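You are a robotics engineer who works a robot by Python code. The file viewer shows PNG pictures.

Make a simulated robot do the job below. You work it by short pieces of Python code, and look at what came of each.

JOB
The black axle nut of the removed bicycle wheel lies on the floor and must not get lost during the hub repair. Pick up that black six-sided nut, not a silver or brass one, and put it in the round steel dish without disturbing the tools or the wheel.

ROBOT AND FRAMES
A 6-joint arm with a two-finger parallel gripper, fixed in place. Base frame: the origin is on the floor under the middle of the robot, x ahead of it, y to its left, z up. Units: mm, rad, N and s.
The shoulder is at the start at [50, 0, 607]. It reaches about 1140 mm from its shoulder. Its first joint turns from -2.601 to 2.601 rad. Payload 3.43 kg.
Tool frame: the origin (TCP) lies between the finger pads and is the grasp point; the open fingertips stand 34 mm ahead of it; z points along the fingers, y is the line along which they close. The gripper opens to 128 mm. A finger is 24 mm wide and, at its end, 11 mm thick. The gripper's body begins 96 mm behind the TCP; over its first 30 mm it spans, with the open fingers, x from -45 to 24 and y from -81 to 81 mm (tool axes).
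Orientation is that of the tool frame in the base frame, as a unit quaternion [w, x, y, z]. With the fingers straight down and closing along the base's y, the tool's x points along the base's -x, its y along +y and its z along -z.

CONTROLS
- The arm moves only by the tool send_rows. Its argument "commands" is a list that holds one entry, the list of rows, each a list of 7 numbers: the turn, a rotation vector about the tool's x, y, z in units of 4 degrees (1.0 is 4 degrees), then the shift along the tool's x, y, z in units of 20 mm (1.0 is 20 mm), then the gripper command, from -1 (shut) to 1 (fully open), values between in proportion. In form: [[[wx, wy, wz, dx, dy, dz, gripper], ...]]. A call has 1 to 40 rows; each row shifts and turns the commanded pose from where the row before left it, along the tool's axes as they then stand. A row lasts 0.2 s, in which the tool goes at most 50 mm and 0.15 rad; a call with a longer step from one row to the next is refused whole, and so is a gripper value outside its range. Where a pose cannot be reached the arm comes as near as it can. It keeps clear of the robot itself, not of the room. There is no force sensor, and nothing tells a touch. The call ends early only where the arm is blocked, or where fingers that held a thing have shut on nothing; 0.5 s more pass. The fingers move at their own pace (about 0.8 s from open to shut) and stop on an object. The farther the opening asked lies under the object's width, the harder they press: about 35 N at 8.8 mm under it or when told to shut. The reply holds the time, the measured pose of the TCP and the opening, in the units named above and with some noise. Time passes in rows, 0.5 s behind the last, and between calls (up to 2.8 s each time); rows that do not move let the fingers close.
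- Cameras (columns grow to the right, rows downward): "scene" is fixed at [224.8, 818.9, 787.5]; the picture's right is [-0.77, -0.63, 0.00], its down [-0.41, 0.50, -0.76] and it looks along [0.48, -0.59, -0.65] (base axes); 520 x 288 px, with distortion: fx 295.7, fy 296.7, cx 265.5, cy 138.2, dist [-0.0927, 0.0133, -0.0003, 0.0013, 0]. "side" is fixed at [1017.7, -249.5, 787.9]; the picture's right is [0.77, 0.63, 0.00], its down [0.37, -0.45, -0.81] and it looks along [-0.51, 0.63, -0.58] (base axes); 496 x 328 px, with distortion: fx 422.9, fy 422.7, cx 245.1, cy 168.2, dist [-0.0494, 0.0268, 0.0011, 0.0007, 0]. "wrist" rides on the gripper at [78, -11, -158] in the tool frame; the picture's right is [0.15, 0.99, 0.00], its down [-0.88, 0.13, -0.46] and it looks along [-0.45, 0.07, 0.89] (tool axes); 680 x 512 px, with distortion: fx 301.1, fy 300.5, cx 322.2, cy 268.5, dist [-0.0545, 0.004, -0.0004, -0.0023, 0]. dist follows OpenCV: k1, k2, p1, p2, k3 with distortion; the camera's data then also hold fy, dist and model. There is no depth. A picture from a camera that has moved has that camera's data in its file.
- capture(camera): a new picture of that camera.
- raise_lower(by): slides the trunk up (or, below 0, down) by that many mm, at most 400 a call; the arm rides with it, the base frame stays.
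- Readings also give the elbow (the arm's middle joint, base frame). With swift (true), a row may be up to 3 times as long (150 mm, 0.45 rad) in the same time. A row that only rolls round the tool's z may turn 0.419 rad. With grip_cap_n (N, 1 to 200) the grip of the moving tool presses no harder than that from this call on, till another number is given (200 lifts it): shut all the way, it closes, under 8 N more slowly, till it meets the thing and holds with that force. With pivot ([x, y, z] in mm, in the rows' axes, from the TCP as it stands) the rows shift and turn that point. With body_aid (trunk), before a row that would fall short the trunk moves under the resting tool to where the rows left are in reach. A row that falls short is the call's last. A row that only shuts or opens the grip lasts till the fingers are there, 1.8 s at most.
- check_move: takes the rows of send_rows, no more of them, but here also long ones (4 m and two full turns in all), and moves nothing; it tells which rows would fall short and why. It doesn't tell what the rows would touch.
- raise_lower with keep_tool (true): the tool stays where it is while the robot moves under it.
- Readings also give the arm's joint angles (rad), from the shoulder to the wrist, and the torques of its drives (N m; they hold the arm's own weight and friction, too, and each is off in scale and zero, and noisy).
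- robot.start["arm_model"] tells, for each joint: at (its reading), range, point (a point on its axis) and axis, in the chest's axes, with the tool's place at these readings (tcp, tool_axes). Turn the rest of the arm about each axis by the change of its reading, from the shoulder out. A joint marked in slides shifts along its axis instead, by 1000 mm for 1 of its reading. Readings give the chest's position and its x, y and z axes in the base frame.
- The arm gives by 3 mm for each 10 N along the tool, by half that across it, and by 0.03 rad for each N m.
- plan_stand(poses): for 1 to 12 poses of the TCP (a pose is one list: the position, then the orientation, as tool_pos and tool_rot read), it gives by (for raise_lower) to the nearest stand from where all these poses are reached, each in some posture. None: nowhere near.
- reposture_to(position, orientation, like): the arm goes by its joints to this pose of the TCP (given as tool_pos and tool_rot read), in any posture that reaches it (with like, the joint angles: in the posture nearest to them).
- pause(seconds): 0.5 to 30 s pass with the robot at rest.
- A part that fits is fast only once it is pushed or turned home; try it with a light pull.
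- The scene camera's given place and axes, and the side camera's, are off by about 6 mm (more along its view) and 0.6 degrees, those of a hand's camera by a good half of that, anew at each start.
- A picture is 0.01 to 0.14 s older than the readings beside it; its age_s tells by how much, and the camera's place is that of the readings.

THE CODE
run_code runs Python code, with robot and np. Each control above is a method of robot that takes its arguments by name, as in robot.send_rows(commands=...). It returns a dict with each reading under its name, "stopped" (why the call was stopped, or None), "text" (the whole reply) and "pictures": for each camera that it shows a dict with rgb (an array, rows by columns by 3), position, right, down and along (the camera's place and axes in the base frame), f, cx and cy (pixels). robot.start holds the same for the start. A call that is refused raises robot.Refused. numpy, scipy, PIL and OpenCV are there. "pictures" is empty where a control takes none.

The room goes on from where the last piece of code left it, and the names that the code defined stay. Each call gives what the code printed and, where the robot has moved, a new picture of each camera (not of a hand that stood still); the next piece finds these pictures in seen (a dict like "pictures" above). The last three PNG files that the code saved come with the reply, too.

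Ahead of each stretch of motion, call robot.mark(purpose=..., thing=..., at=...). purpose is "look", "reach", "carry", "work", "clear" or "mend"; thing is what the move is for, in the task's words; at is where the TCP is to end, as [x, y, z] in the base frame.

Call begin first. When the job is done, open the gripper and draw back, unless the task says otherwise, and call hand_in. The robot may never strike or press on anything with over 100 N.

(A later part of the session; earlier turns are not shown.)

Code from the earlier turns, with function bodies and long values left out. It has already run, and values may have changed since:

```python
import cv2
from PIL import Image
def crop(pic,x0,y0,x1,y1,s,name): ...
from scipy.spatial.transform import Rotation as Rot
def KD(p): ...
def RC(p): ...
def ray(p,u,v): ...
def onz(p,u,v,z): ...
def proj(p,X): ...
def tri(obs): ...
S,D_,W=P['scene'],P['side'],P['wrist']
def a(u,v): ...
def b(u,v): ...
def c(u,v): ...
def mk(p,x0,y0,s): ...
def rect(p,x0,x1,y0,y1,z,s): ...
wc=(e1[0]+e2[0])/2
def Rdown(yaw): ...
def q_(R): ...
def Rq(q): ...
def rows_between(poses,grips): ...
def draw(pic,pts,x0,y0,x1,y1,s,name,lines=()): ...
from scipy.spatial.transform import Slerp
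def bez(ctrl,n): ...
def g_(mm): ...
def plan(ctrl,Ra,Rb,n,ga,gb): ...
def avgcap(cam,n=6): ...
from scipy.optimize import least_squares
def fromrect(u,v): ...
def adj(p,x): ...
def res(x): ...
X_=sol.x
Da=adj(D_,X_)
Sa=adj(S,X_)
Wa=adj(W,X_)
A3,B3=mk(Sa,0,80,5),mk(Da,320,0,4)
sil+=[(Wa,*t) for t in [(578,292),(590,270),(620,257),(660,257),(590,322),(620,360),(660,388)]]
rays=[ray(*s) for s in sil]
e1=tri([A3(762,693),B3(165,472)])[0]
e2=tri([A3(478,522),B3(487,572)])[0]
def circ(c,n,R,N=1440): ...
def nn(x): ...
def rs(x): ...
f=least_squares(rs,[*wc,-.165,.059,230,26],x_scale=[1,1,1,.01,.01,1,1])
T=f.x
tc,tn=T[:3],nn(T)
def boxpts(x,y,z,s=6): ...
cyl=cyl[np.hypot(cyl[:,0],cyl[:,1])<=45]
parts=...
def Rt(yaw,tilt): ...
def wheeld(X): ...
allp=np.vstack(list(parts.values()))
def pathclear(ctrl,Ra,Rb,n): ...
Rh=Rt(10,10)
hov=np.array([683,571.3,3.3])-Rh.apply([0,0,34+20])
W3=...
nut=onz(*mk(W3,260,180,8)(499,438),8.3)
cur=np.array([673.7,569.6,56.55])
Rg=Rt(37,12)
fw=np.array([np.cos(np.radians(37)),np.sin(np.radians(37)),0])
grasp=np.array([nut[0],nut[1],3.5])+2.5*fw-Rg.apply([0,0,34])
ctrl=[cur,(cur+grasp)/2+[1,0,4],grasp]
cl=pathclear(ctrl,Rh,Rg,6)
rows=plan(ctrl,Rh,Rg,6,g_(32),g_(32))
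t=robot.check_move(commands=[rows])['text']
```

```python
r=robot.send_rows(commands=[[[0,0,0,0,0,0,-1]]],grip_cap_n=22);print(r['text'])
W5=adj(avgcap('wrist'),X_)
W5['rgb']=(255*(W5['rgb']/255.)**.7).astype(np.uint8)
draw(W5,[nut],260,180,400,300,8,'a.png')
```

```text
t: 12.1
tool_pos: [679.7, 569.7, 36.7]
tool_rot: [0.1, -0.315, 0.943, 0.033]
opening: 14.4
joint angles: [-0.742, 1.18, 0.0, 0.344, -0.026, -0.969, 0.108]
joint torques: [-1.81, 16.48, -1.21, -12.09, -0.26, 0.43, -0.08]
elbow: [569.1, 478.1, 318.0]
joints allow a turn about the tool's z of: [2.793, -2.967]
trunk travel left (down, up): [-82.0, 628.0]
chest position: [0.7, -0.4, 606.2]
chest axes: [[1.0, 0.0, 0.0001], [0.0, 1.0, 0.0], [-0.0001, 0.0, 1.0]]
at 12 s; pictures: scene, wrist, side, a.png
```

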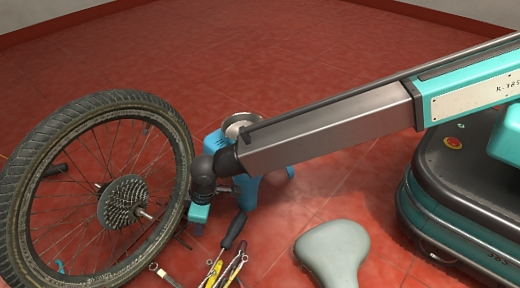

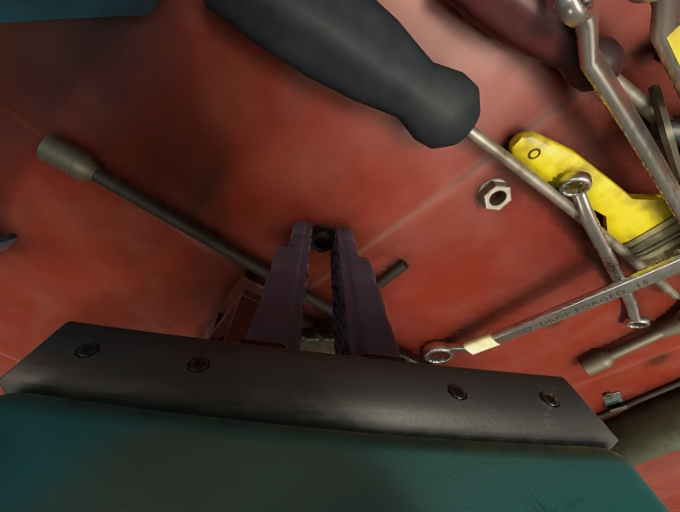

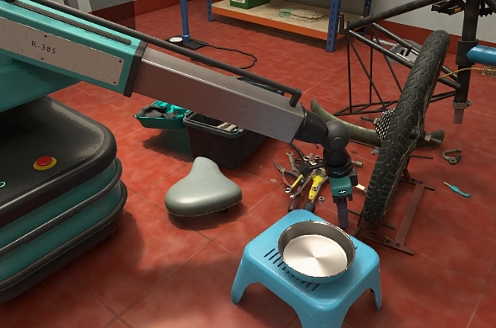

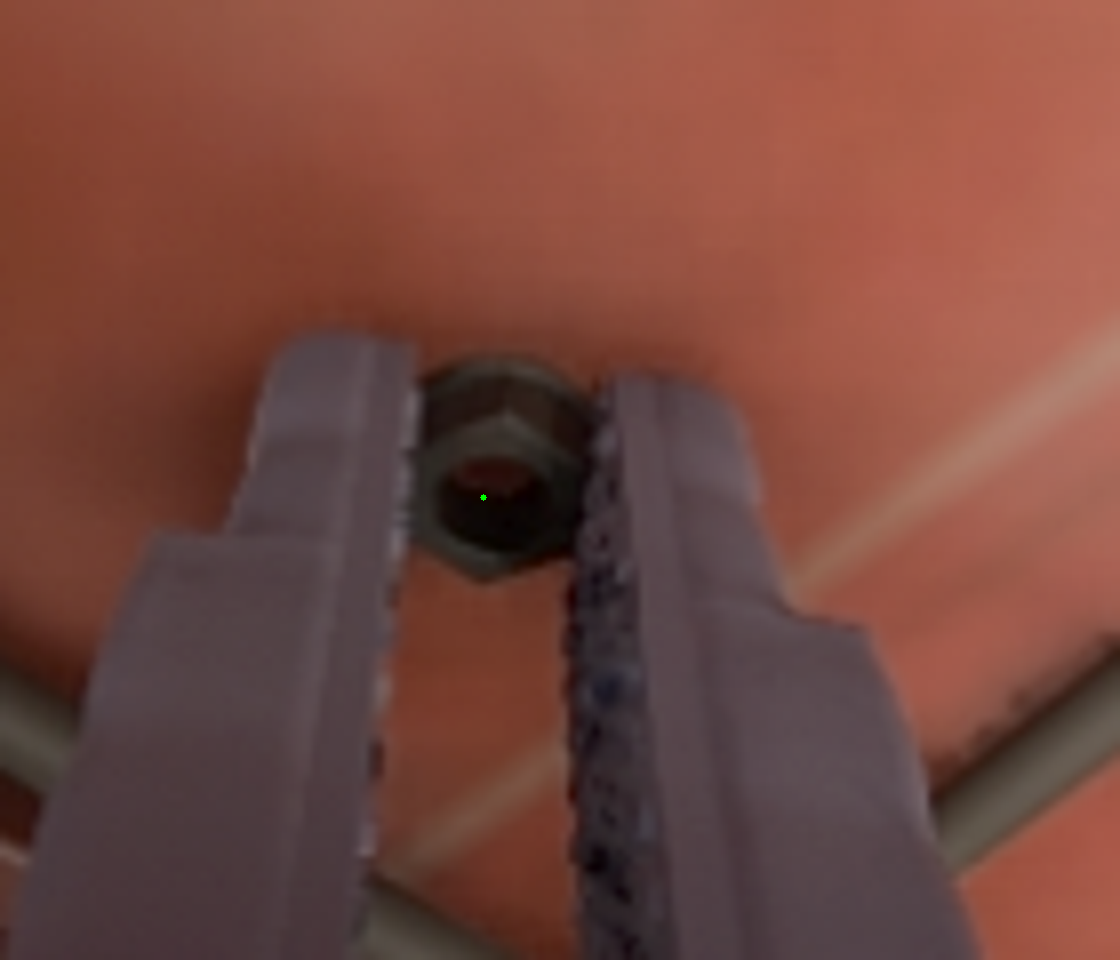

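```python
cur=np.array([680.0,569.8,36.7]);off=np.array([3.7,2.7,-36.7])
dish=np.array([756.5,284.1,161.7]);over=dish-off+[0,0,22]
ctrl=[cur,[640,545,190],[610,480,340],[over[0]-10,over[1]+5,375],over]
n=22
cl=pathclear(ctrl,Rg,Rg,n);pts,_=bez(ctrl,n)
for p,c_ in zip(pts,cl): print((p+off).round(),c_,round(np.linalg.norm((p+off-dish)[:2])))
rows=plan(ctrl,Rg,Rg,n,-1,-1)
t=robot.check_move(commands=[rows])['text'];print(t)
N=bez(ctrl,200)[0]+off;dd=np.linalg.norm(N[:,:2]-dish[:2],axis=1)
ok=N[N[:,1]<480,2].min()>175 and N[(dd>45)&(dd<110),2].min()>220 and cl.min()>=16
print(ok)
if ok and t.startswith('every row'):
    robot.mark(purpose='carry',thing='black axle nut to the round steel dish',at=[float(v) for v in dish-off])
    r=robot.send_rows(commands=[rows]);print(r['text'])
    W6=adj(avgcap('wrist'),X_)
    draw(W6,[dish],180,100,480,360,4,'a.png')
    D6=adj(avgcap('side'),np.r_[np.zeros(12),X_[6:12]]);S6=adj(avgcap('scene'),np.r_[np.zeros(12),X_[0:6]])
    nb=np.array(r['tool_pos'])+off
    draw(D6,[dish,nb],270,205,365,290,10,'b.png');draw(S6,[dish,nb],210,95,280,155,14,'c.png')
```

```text
[684. 572.   0.] [17 40 60 83] 297
[683. 572.   4.] [18 41 60 81] 297
[680. 570.  14.] [21 44 60 76] 296
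[676. 567.  30.] [27 49 62 70] 294
[671. 562.  52.] [35 56 64 68] 291
[665. 555.  78.] [41 64 68 72] 286
[660. 546. 105.] [48 74 75 78] 279
[656. 534. 134.] [55 83 88 88] 269
[654. 520. 161.] [ 62  88 105 107] 257
[654. 504. 187.] [ 68  98 122 131] 242
[657. 485. 211.] [ 73 107 132 158] 224
[662. 463. 233.] [ 79 117 146 182] 203
[669. 439. 251.] [ 87 128 165 205] 178
[679. 414. 265.] [ 96 999 187 232] 151
[692. 387. 273.] [103 999 212 261] 121
[706. 360. 275.] [110 999 237 290] 91
[721. 334. 269.] [122 999 262 318] 61
[735. 312. 255.] [134 999 283 335] 35
[746. 297. 235.] [144 999 292 344] 16
[752. 289. 215.] [151 999 294 348] 6
[755. 285. 198.] [152 999 293 348] 2
[756. 284. 187.] [150 999 292 347] 0
[756. 284. 184.] [150 999 291 346] 0
max step 30.9
every row is in reach
True
t: 17.0
tool_pos: [753.2, 279.7, 220.5]
tool_rot: [0.1, -0.315, 0.943, 0.033]
opening: 14.4
joint angles: [-0.361, 1.368, 0.0, 0.202, 0.063, -1.166, -0.302]
joint torques: [-1.66, 14.39, -1.21, -7.23, -0.17, 0.44, -0.06]
elbow: [619.6, 217.1, 478.5]
joints allow a turn about the tool's z of: [3.316, -2.618]
trunk travel left (down, up): [-82.0, 628.0]
chest position: [0.8, -0.4, 606.2]
chest axes: [[1.0, 0.0, 0.0001], [0.0, 1.0, 0.0], [-0.0001, 0.0, 1.0]]
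at 17 s; pictures: scene, wrist, side, a.png, b.png, c.png
```

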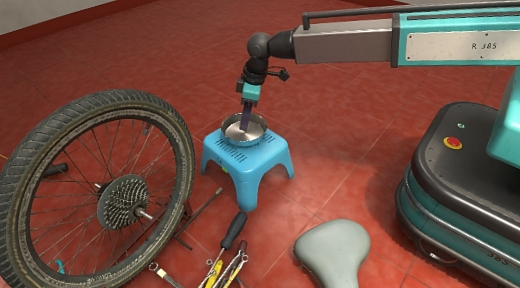

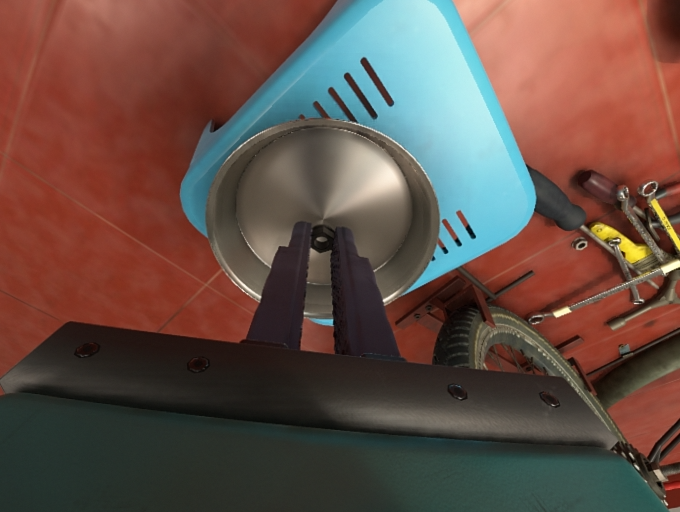

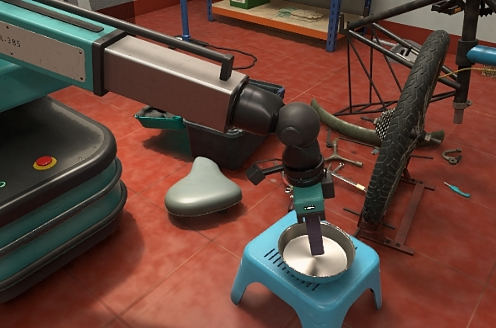

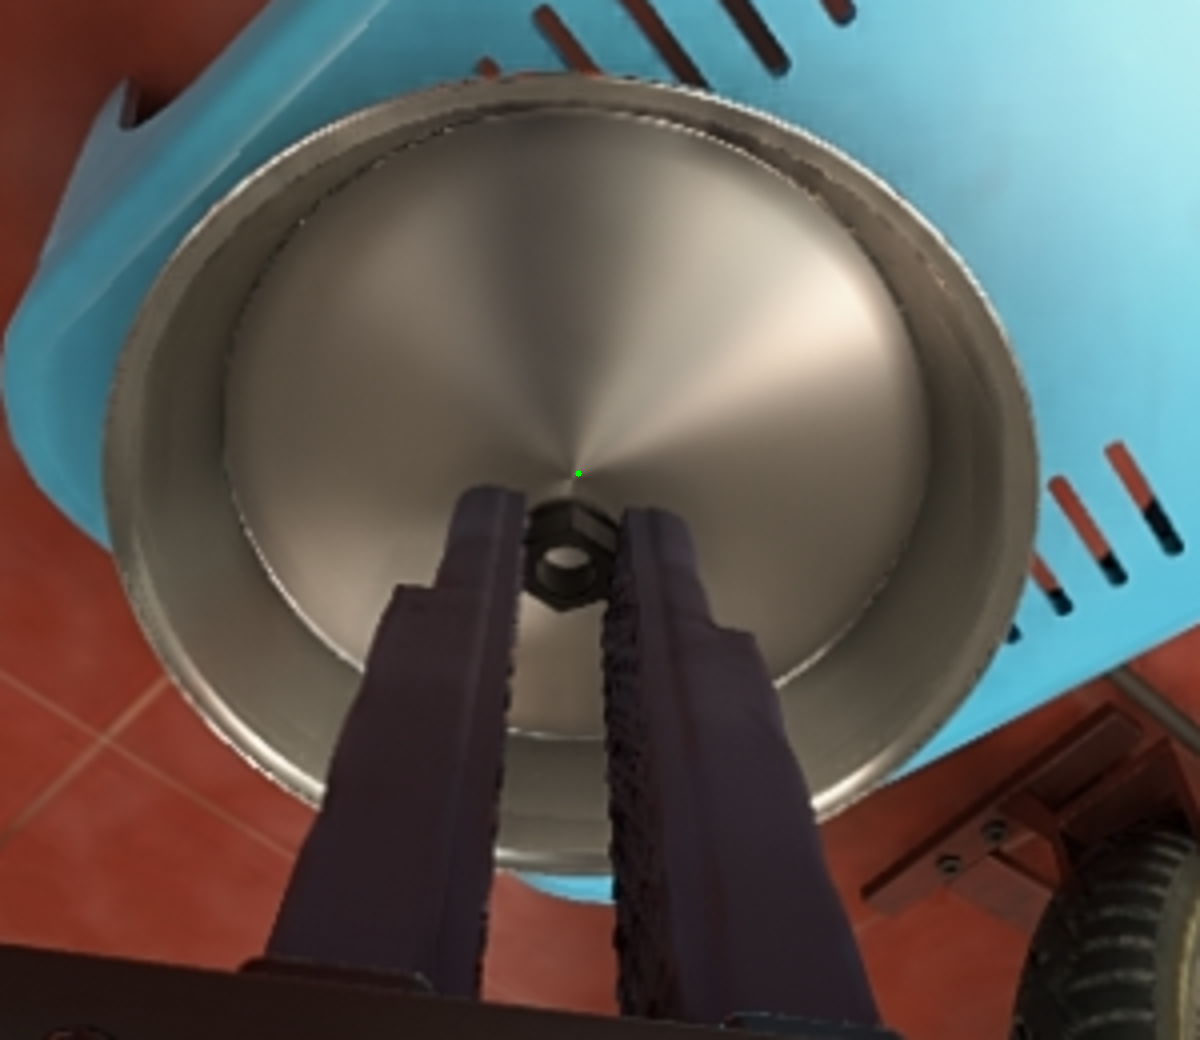

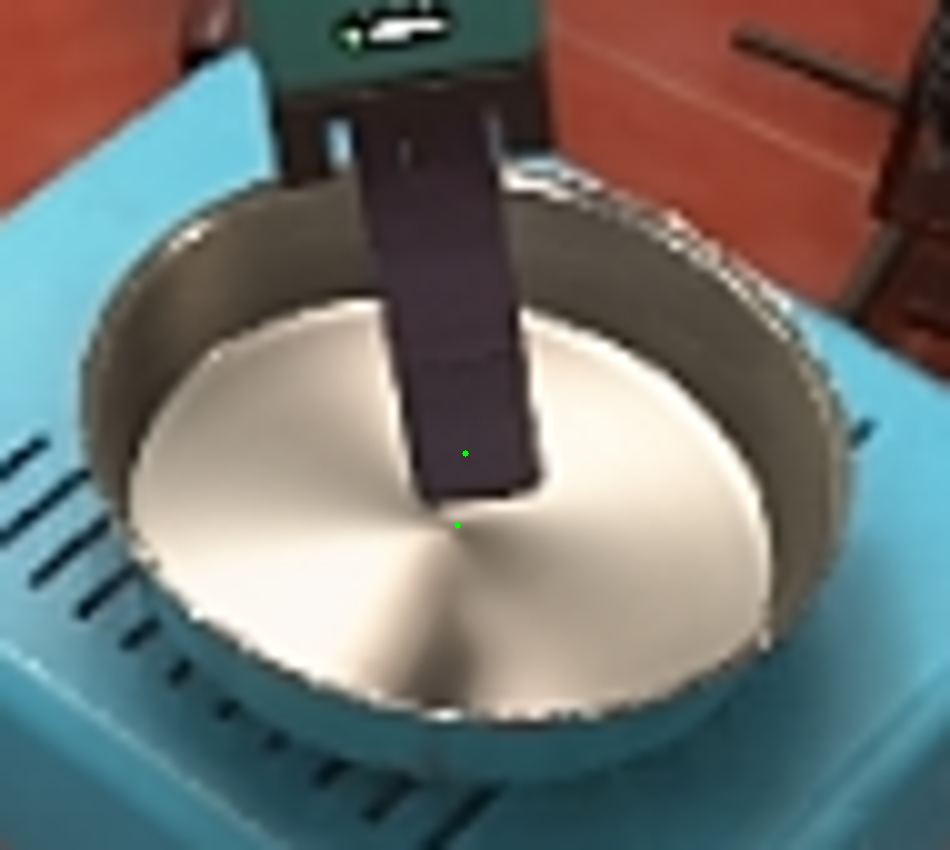

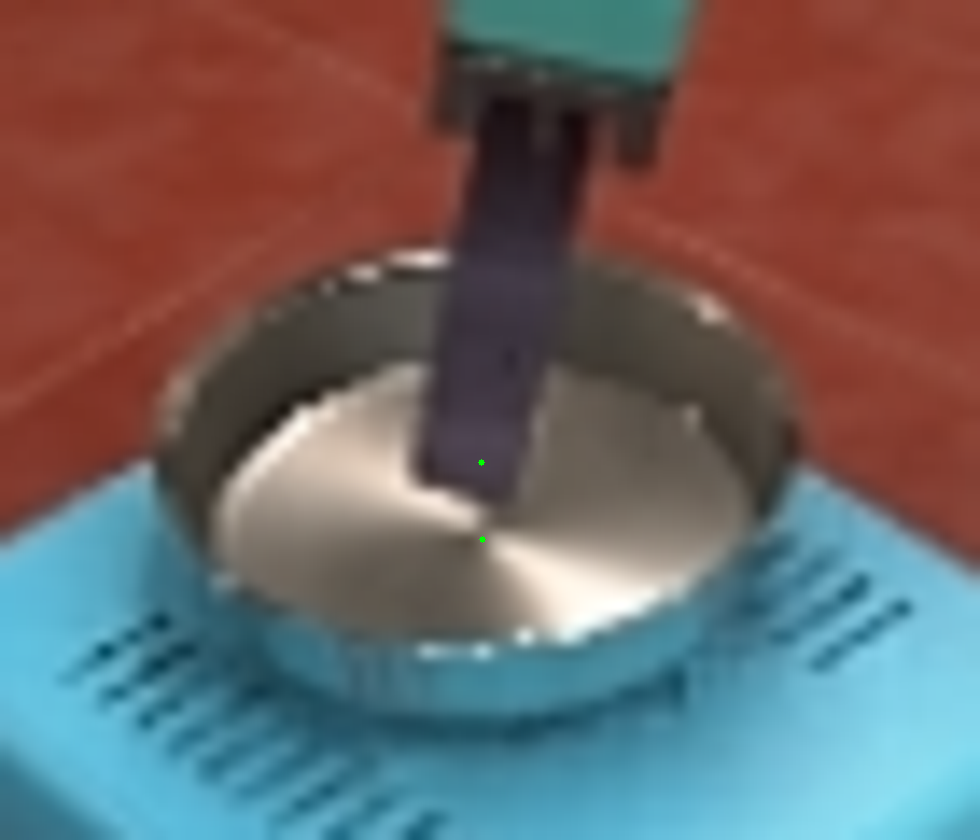

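```python
d2,e=tri([mk(W6,180,100,4)(572,481),mk(D6,270,205,10)(456,527),mk(S6,210,95,14)(484,538)]);print(d2,e)
cur=np.array(r['tool_pos']);dz=float(np.clip(cur[2]-36.7-d2[2]-0.3,19,23));print(dz)
place=cur-[0,0,dz]
robot.mark(purpose='carry',thing='black axle nut to the round steel dish',at=[float(v) for v in place])
r=robot.send_rows(commands=[plan([cur,place],Rg,Rg,4,-1,-1)]);print(r['text'])
crop(avgcap('wrist'),260,180,400,300,8,'a.png')
```

```text
[757.1 283.6 162.2] [1.3, 0.4, 0.9]
21.300000000000022
max step 6.6
t: 18.0
tool_pos: [754.7, 281.2, 200.7]
tool_rot: [0.1, -0.315, 0.943, 0.034]
opening: 14.4
joint angles: [-0.36, 1.34, 0.0, 0.208, 0.065, -1.138, -0.305]
joint torques: [-1.28, 11.64, -1.12, -5.23, -0.18, 0.61, -0.09]
elbow: [620.1, 217.0, 462.6]
joints allow a turn about the tool's z of: [3.316, -2.618]
trunk travel left (down, up): [-82.0, 628.0]
chest position: [0.5, -0.5, 606.3]
chest axes: [[1.0, 0.0, 0.0005], [0.0, 1.0, 0.0001], [-0.0005, -0.0001, 1.0]]
at 18 s; pictures: scene, wrist, side, a.png
```

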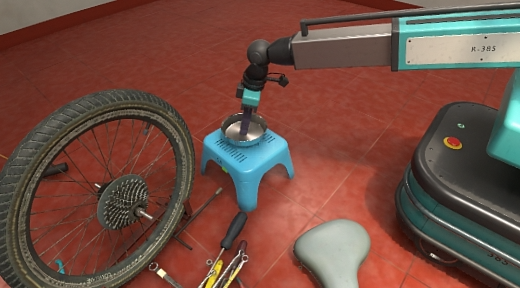

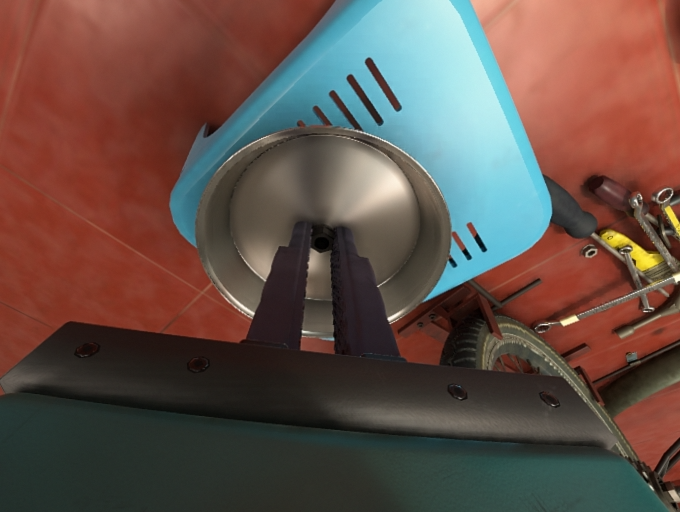

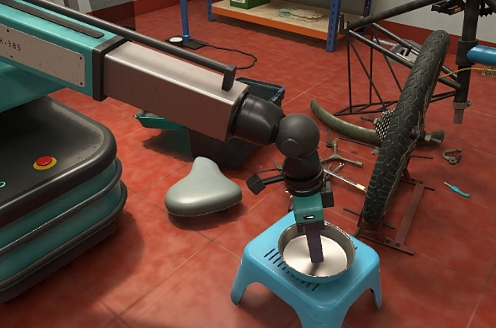

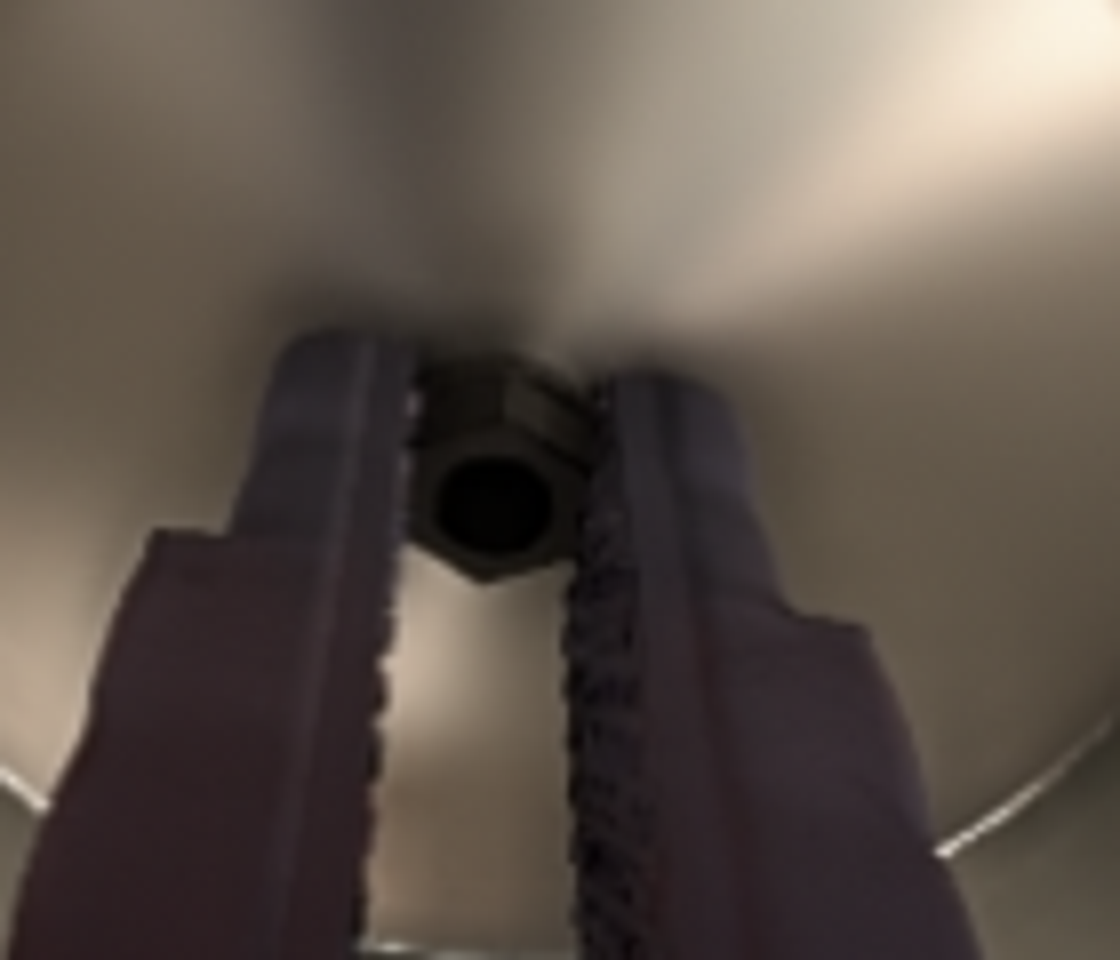

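```python
cur=np.array(r['tool_pos']);end=cur+[-40,-30,160]
robot.mark(purpose='clear',thing='black axle nut in the round steel dish',at=[float(v) for v in end])
rows=plan([cur,cur+[0,0,70],end],Rg,Rg,9,g_(36),g_(36))
for i,o in zip(range(5,9),(60,90,128,128)): rows[i][6]=g_(o)
r=robot.send_rows(commands=[[[0,0,0,0,0,0,g_(36)]]+rows]);print(r['text'])
W7,D7,S7=avgcap('wrist'),avgcap('side'),avgcap('scene')
crop(W7,230,100,430,260,5,'a.png')
Image.fromarray(cv2.resize(np.vstack([S['rgb'][80:,:400],S7['rgb'][80:,:400]]),None,fx=3,fy=3,interpolation=cv2.INTER_CUBIC)).save('b.png')
Image.fromarray(cv2.resize(np.hstack([D_['rgb'][:,220:],D7['rgb'][:,220:]]),None,fx=3,fy=3,interpolation=cv2.INTER_CUBIC)).save('c.png')
```

```text
max step 23.9
t: 20.8
tool_pos: [715.8, 251.4, 358.9]
tool_rot: [0.102, -0.315, 0.943, 0.032]
opening: 127.9
joint angles: [-0.34, 1.559, 0.0, 0.141, 0.061, -1.356, -0.311]
joint torques: [-1.02, 14.15, -1.11, -1.3, -0.15, 0.22, -0.09]
elbow: [578.1, 188.0, 600.5]
joints allow a turn about the tool's z of: [3.316, -2.618]
trunk travel left (down, up): [-82.0, 628.0]
chest position: [0.7, -0.4, 606.2]
chest axes: [[1.0, 0.0, 0.0001], [0.0, 1.0, 0.0], [-0.0001, 0.0, 1.0]]
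at 21 s; pictures: scene, wrist, side, a.png, b.png, c.png
```

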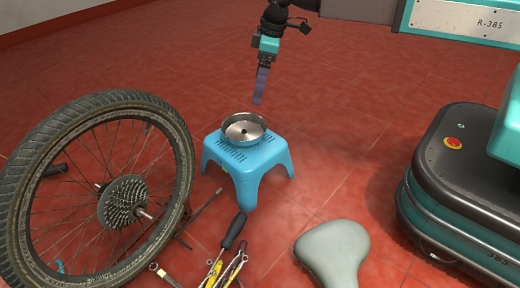

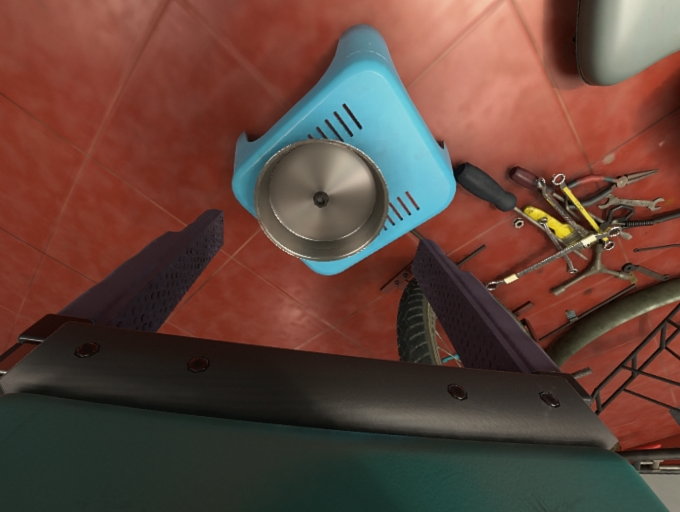

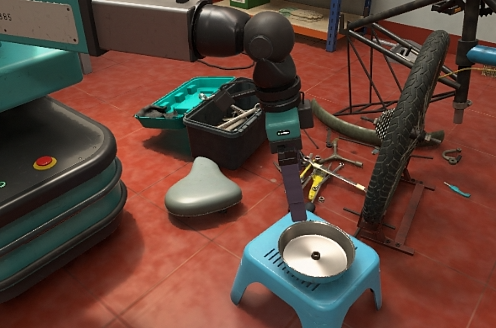

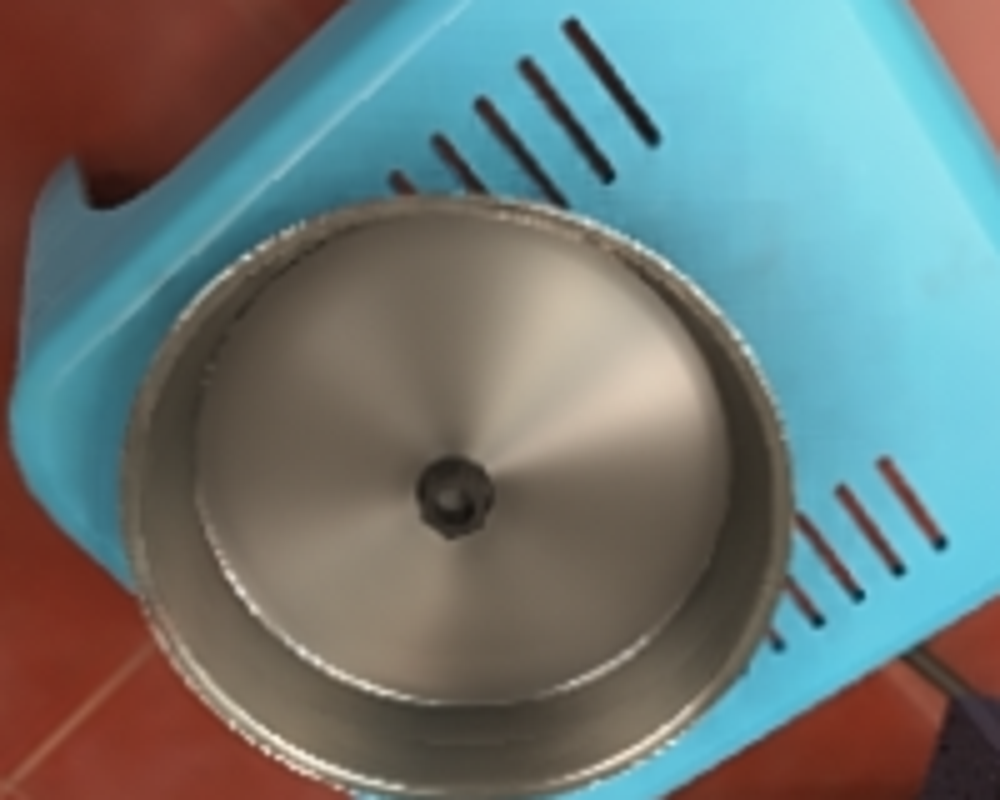

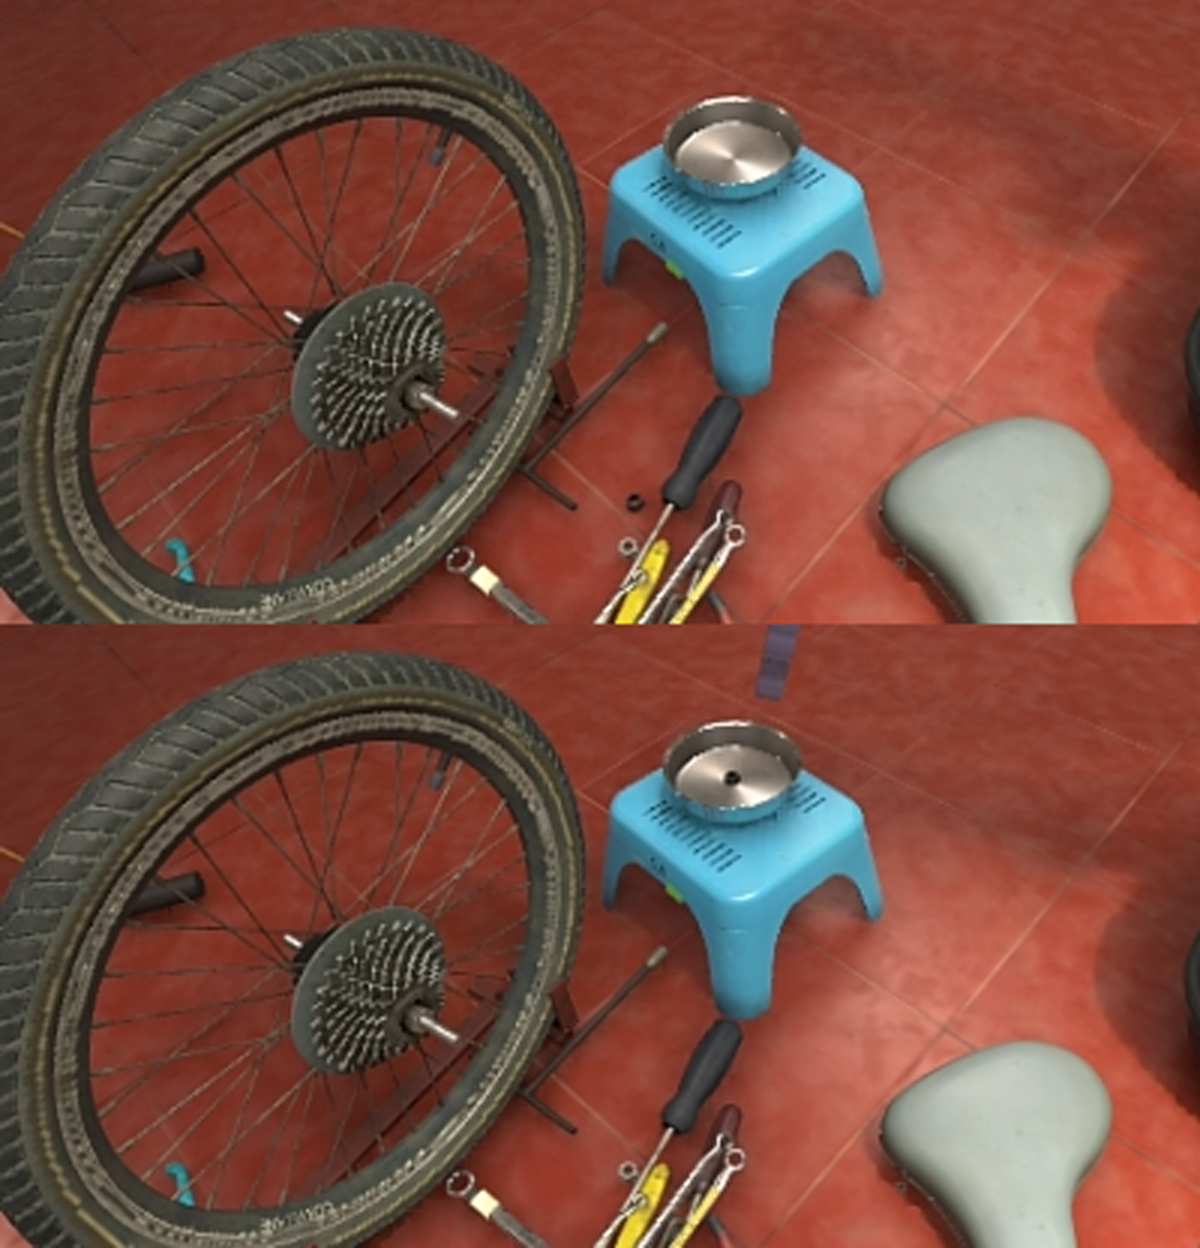

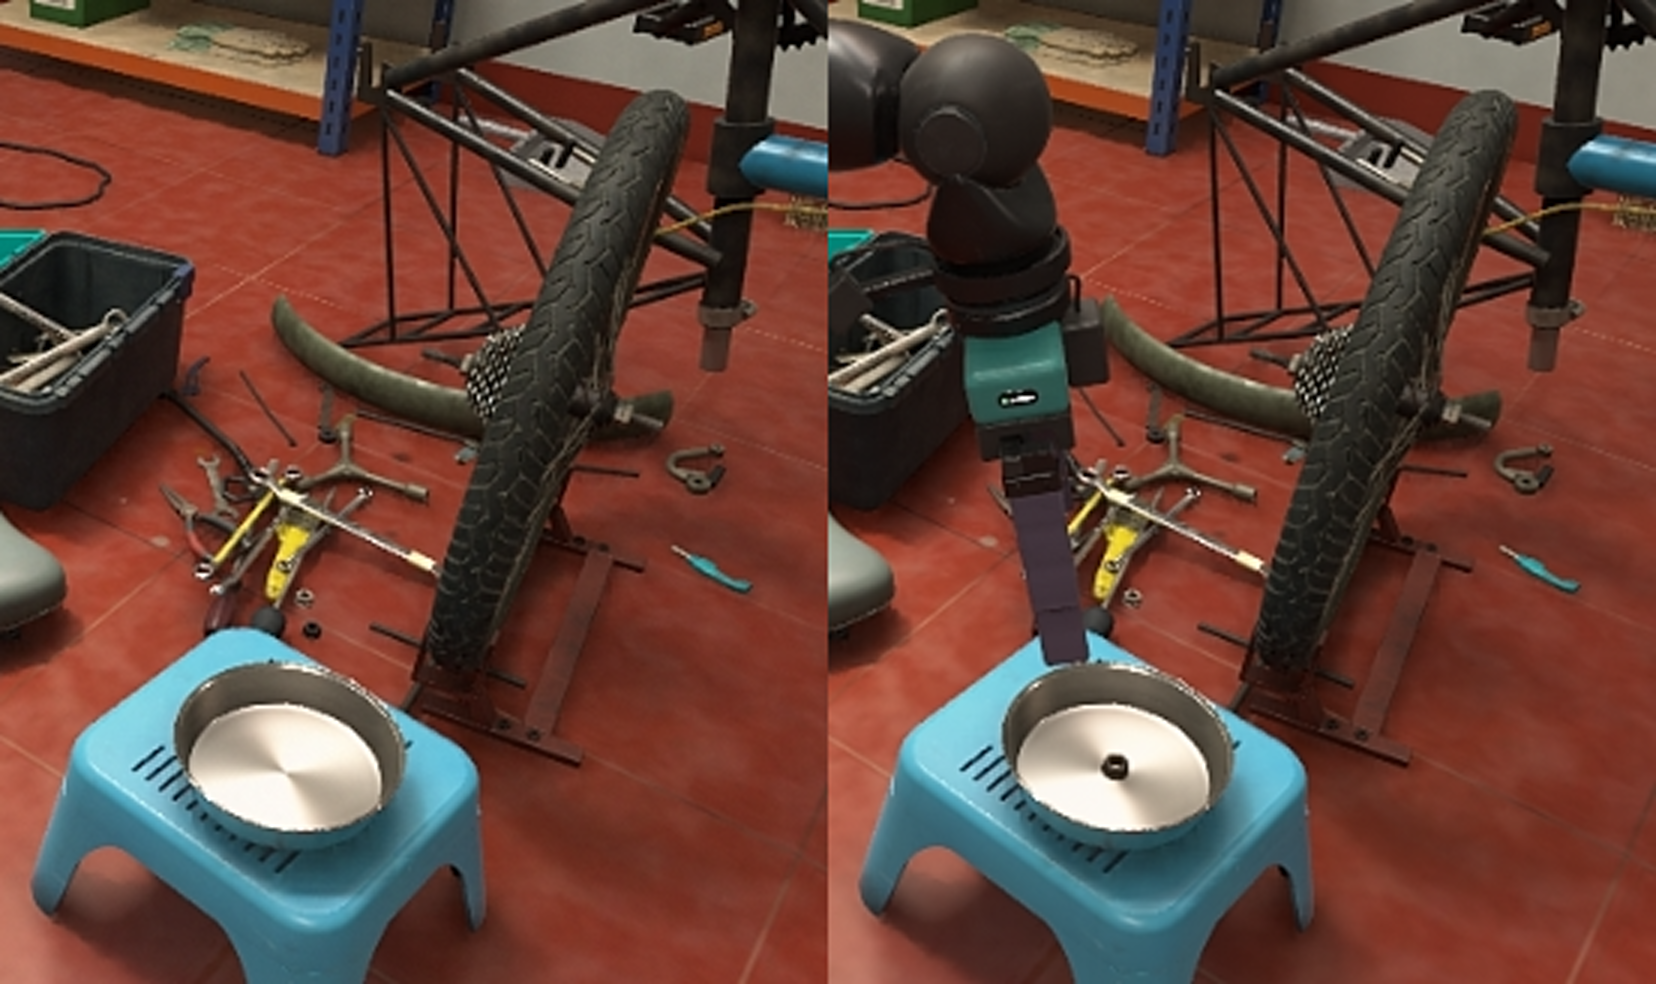

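Request:
hand_in()

```text
Handed in.
```

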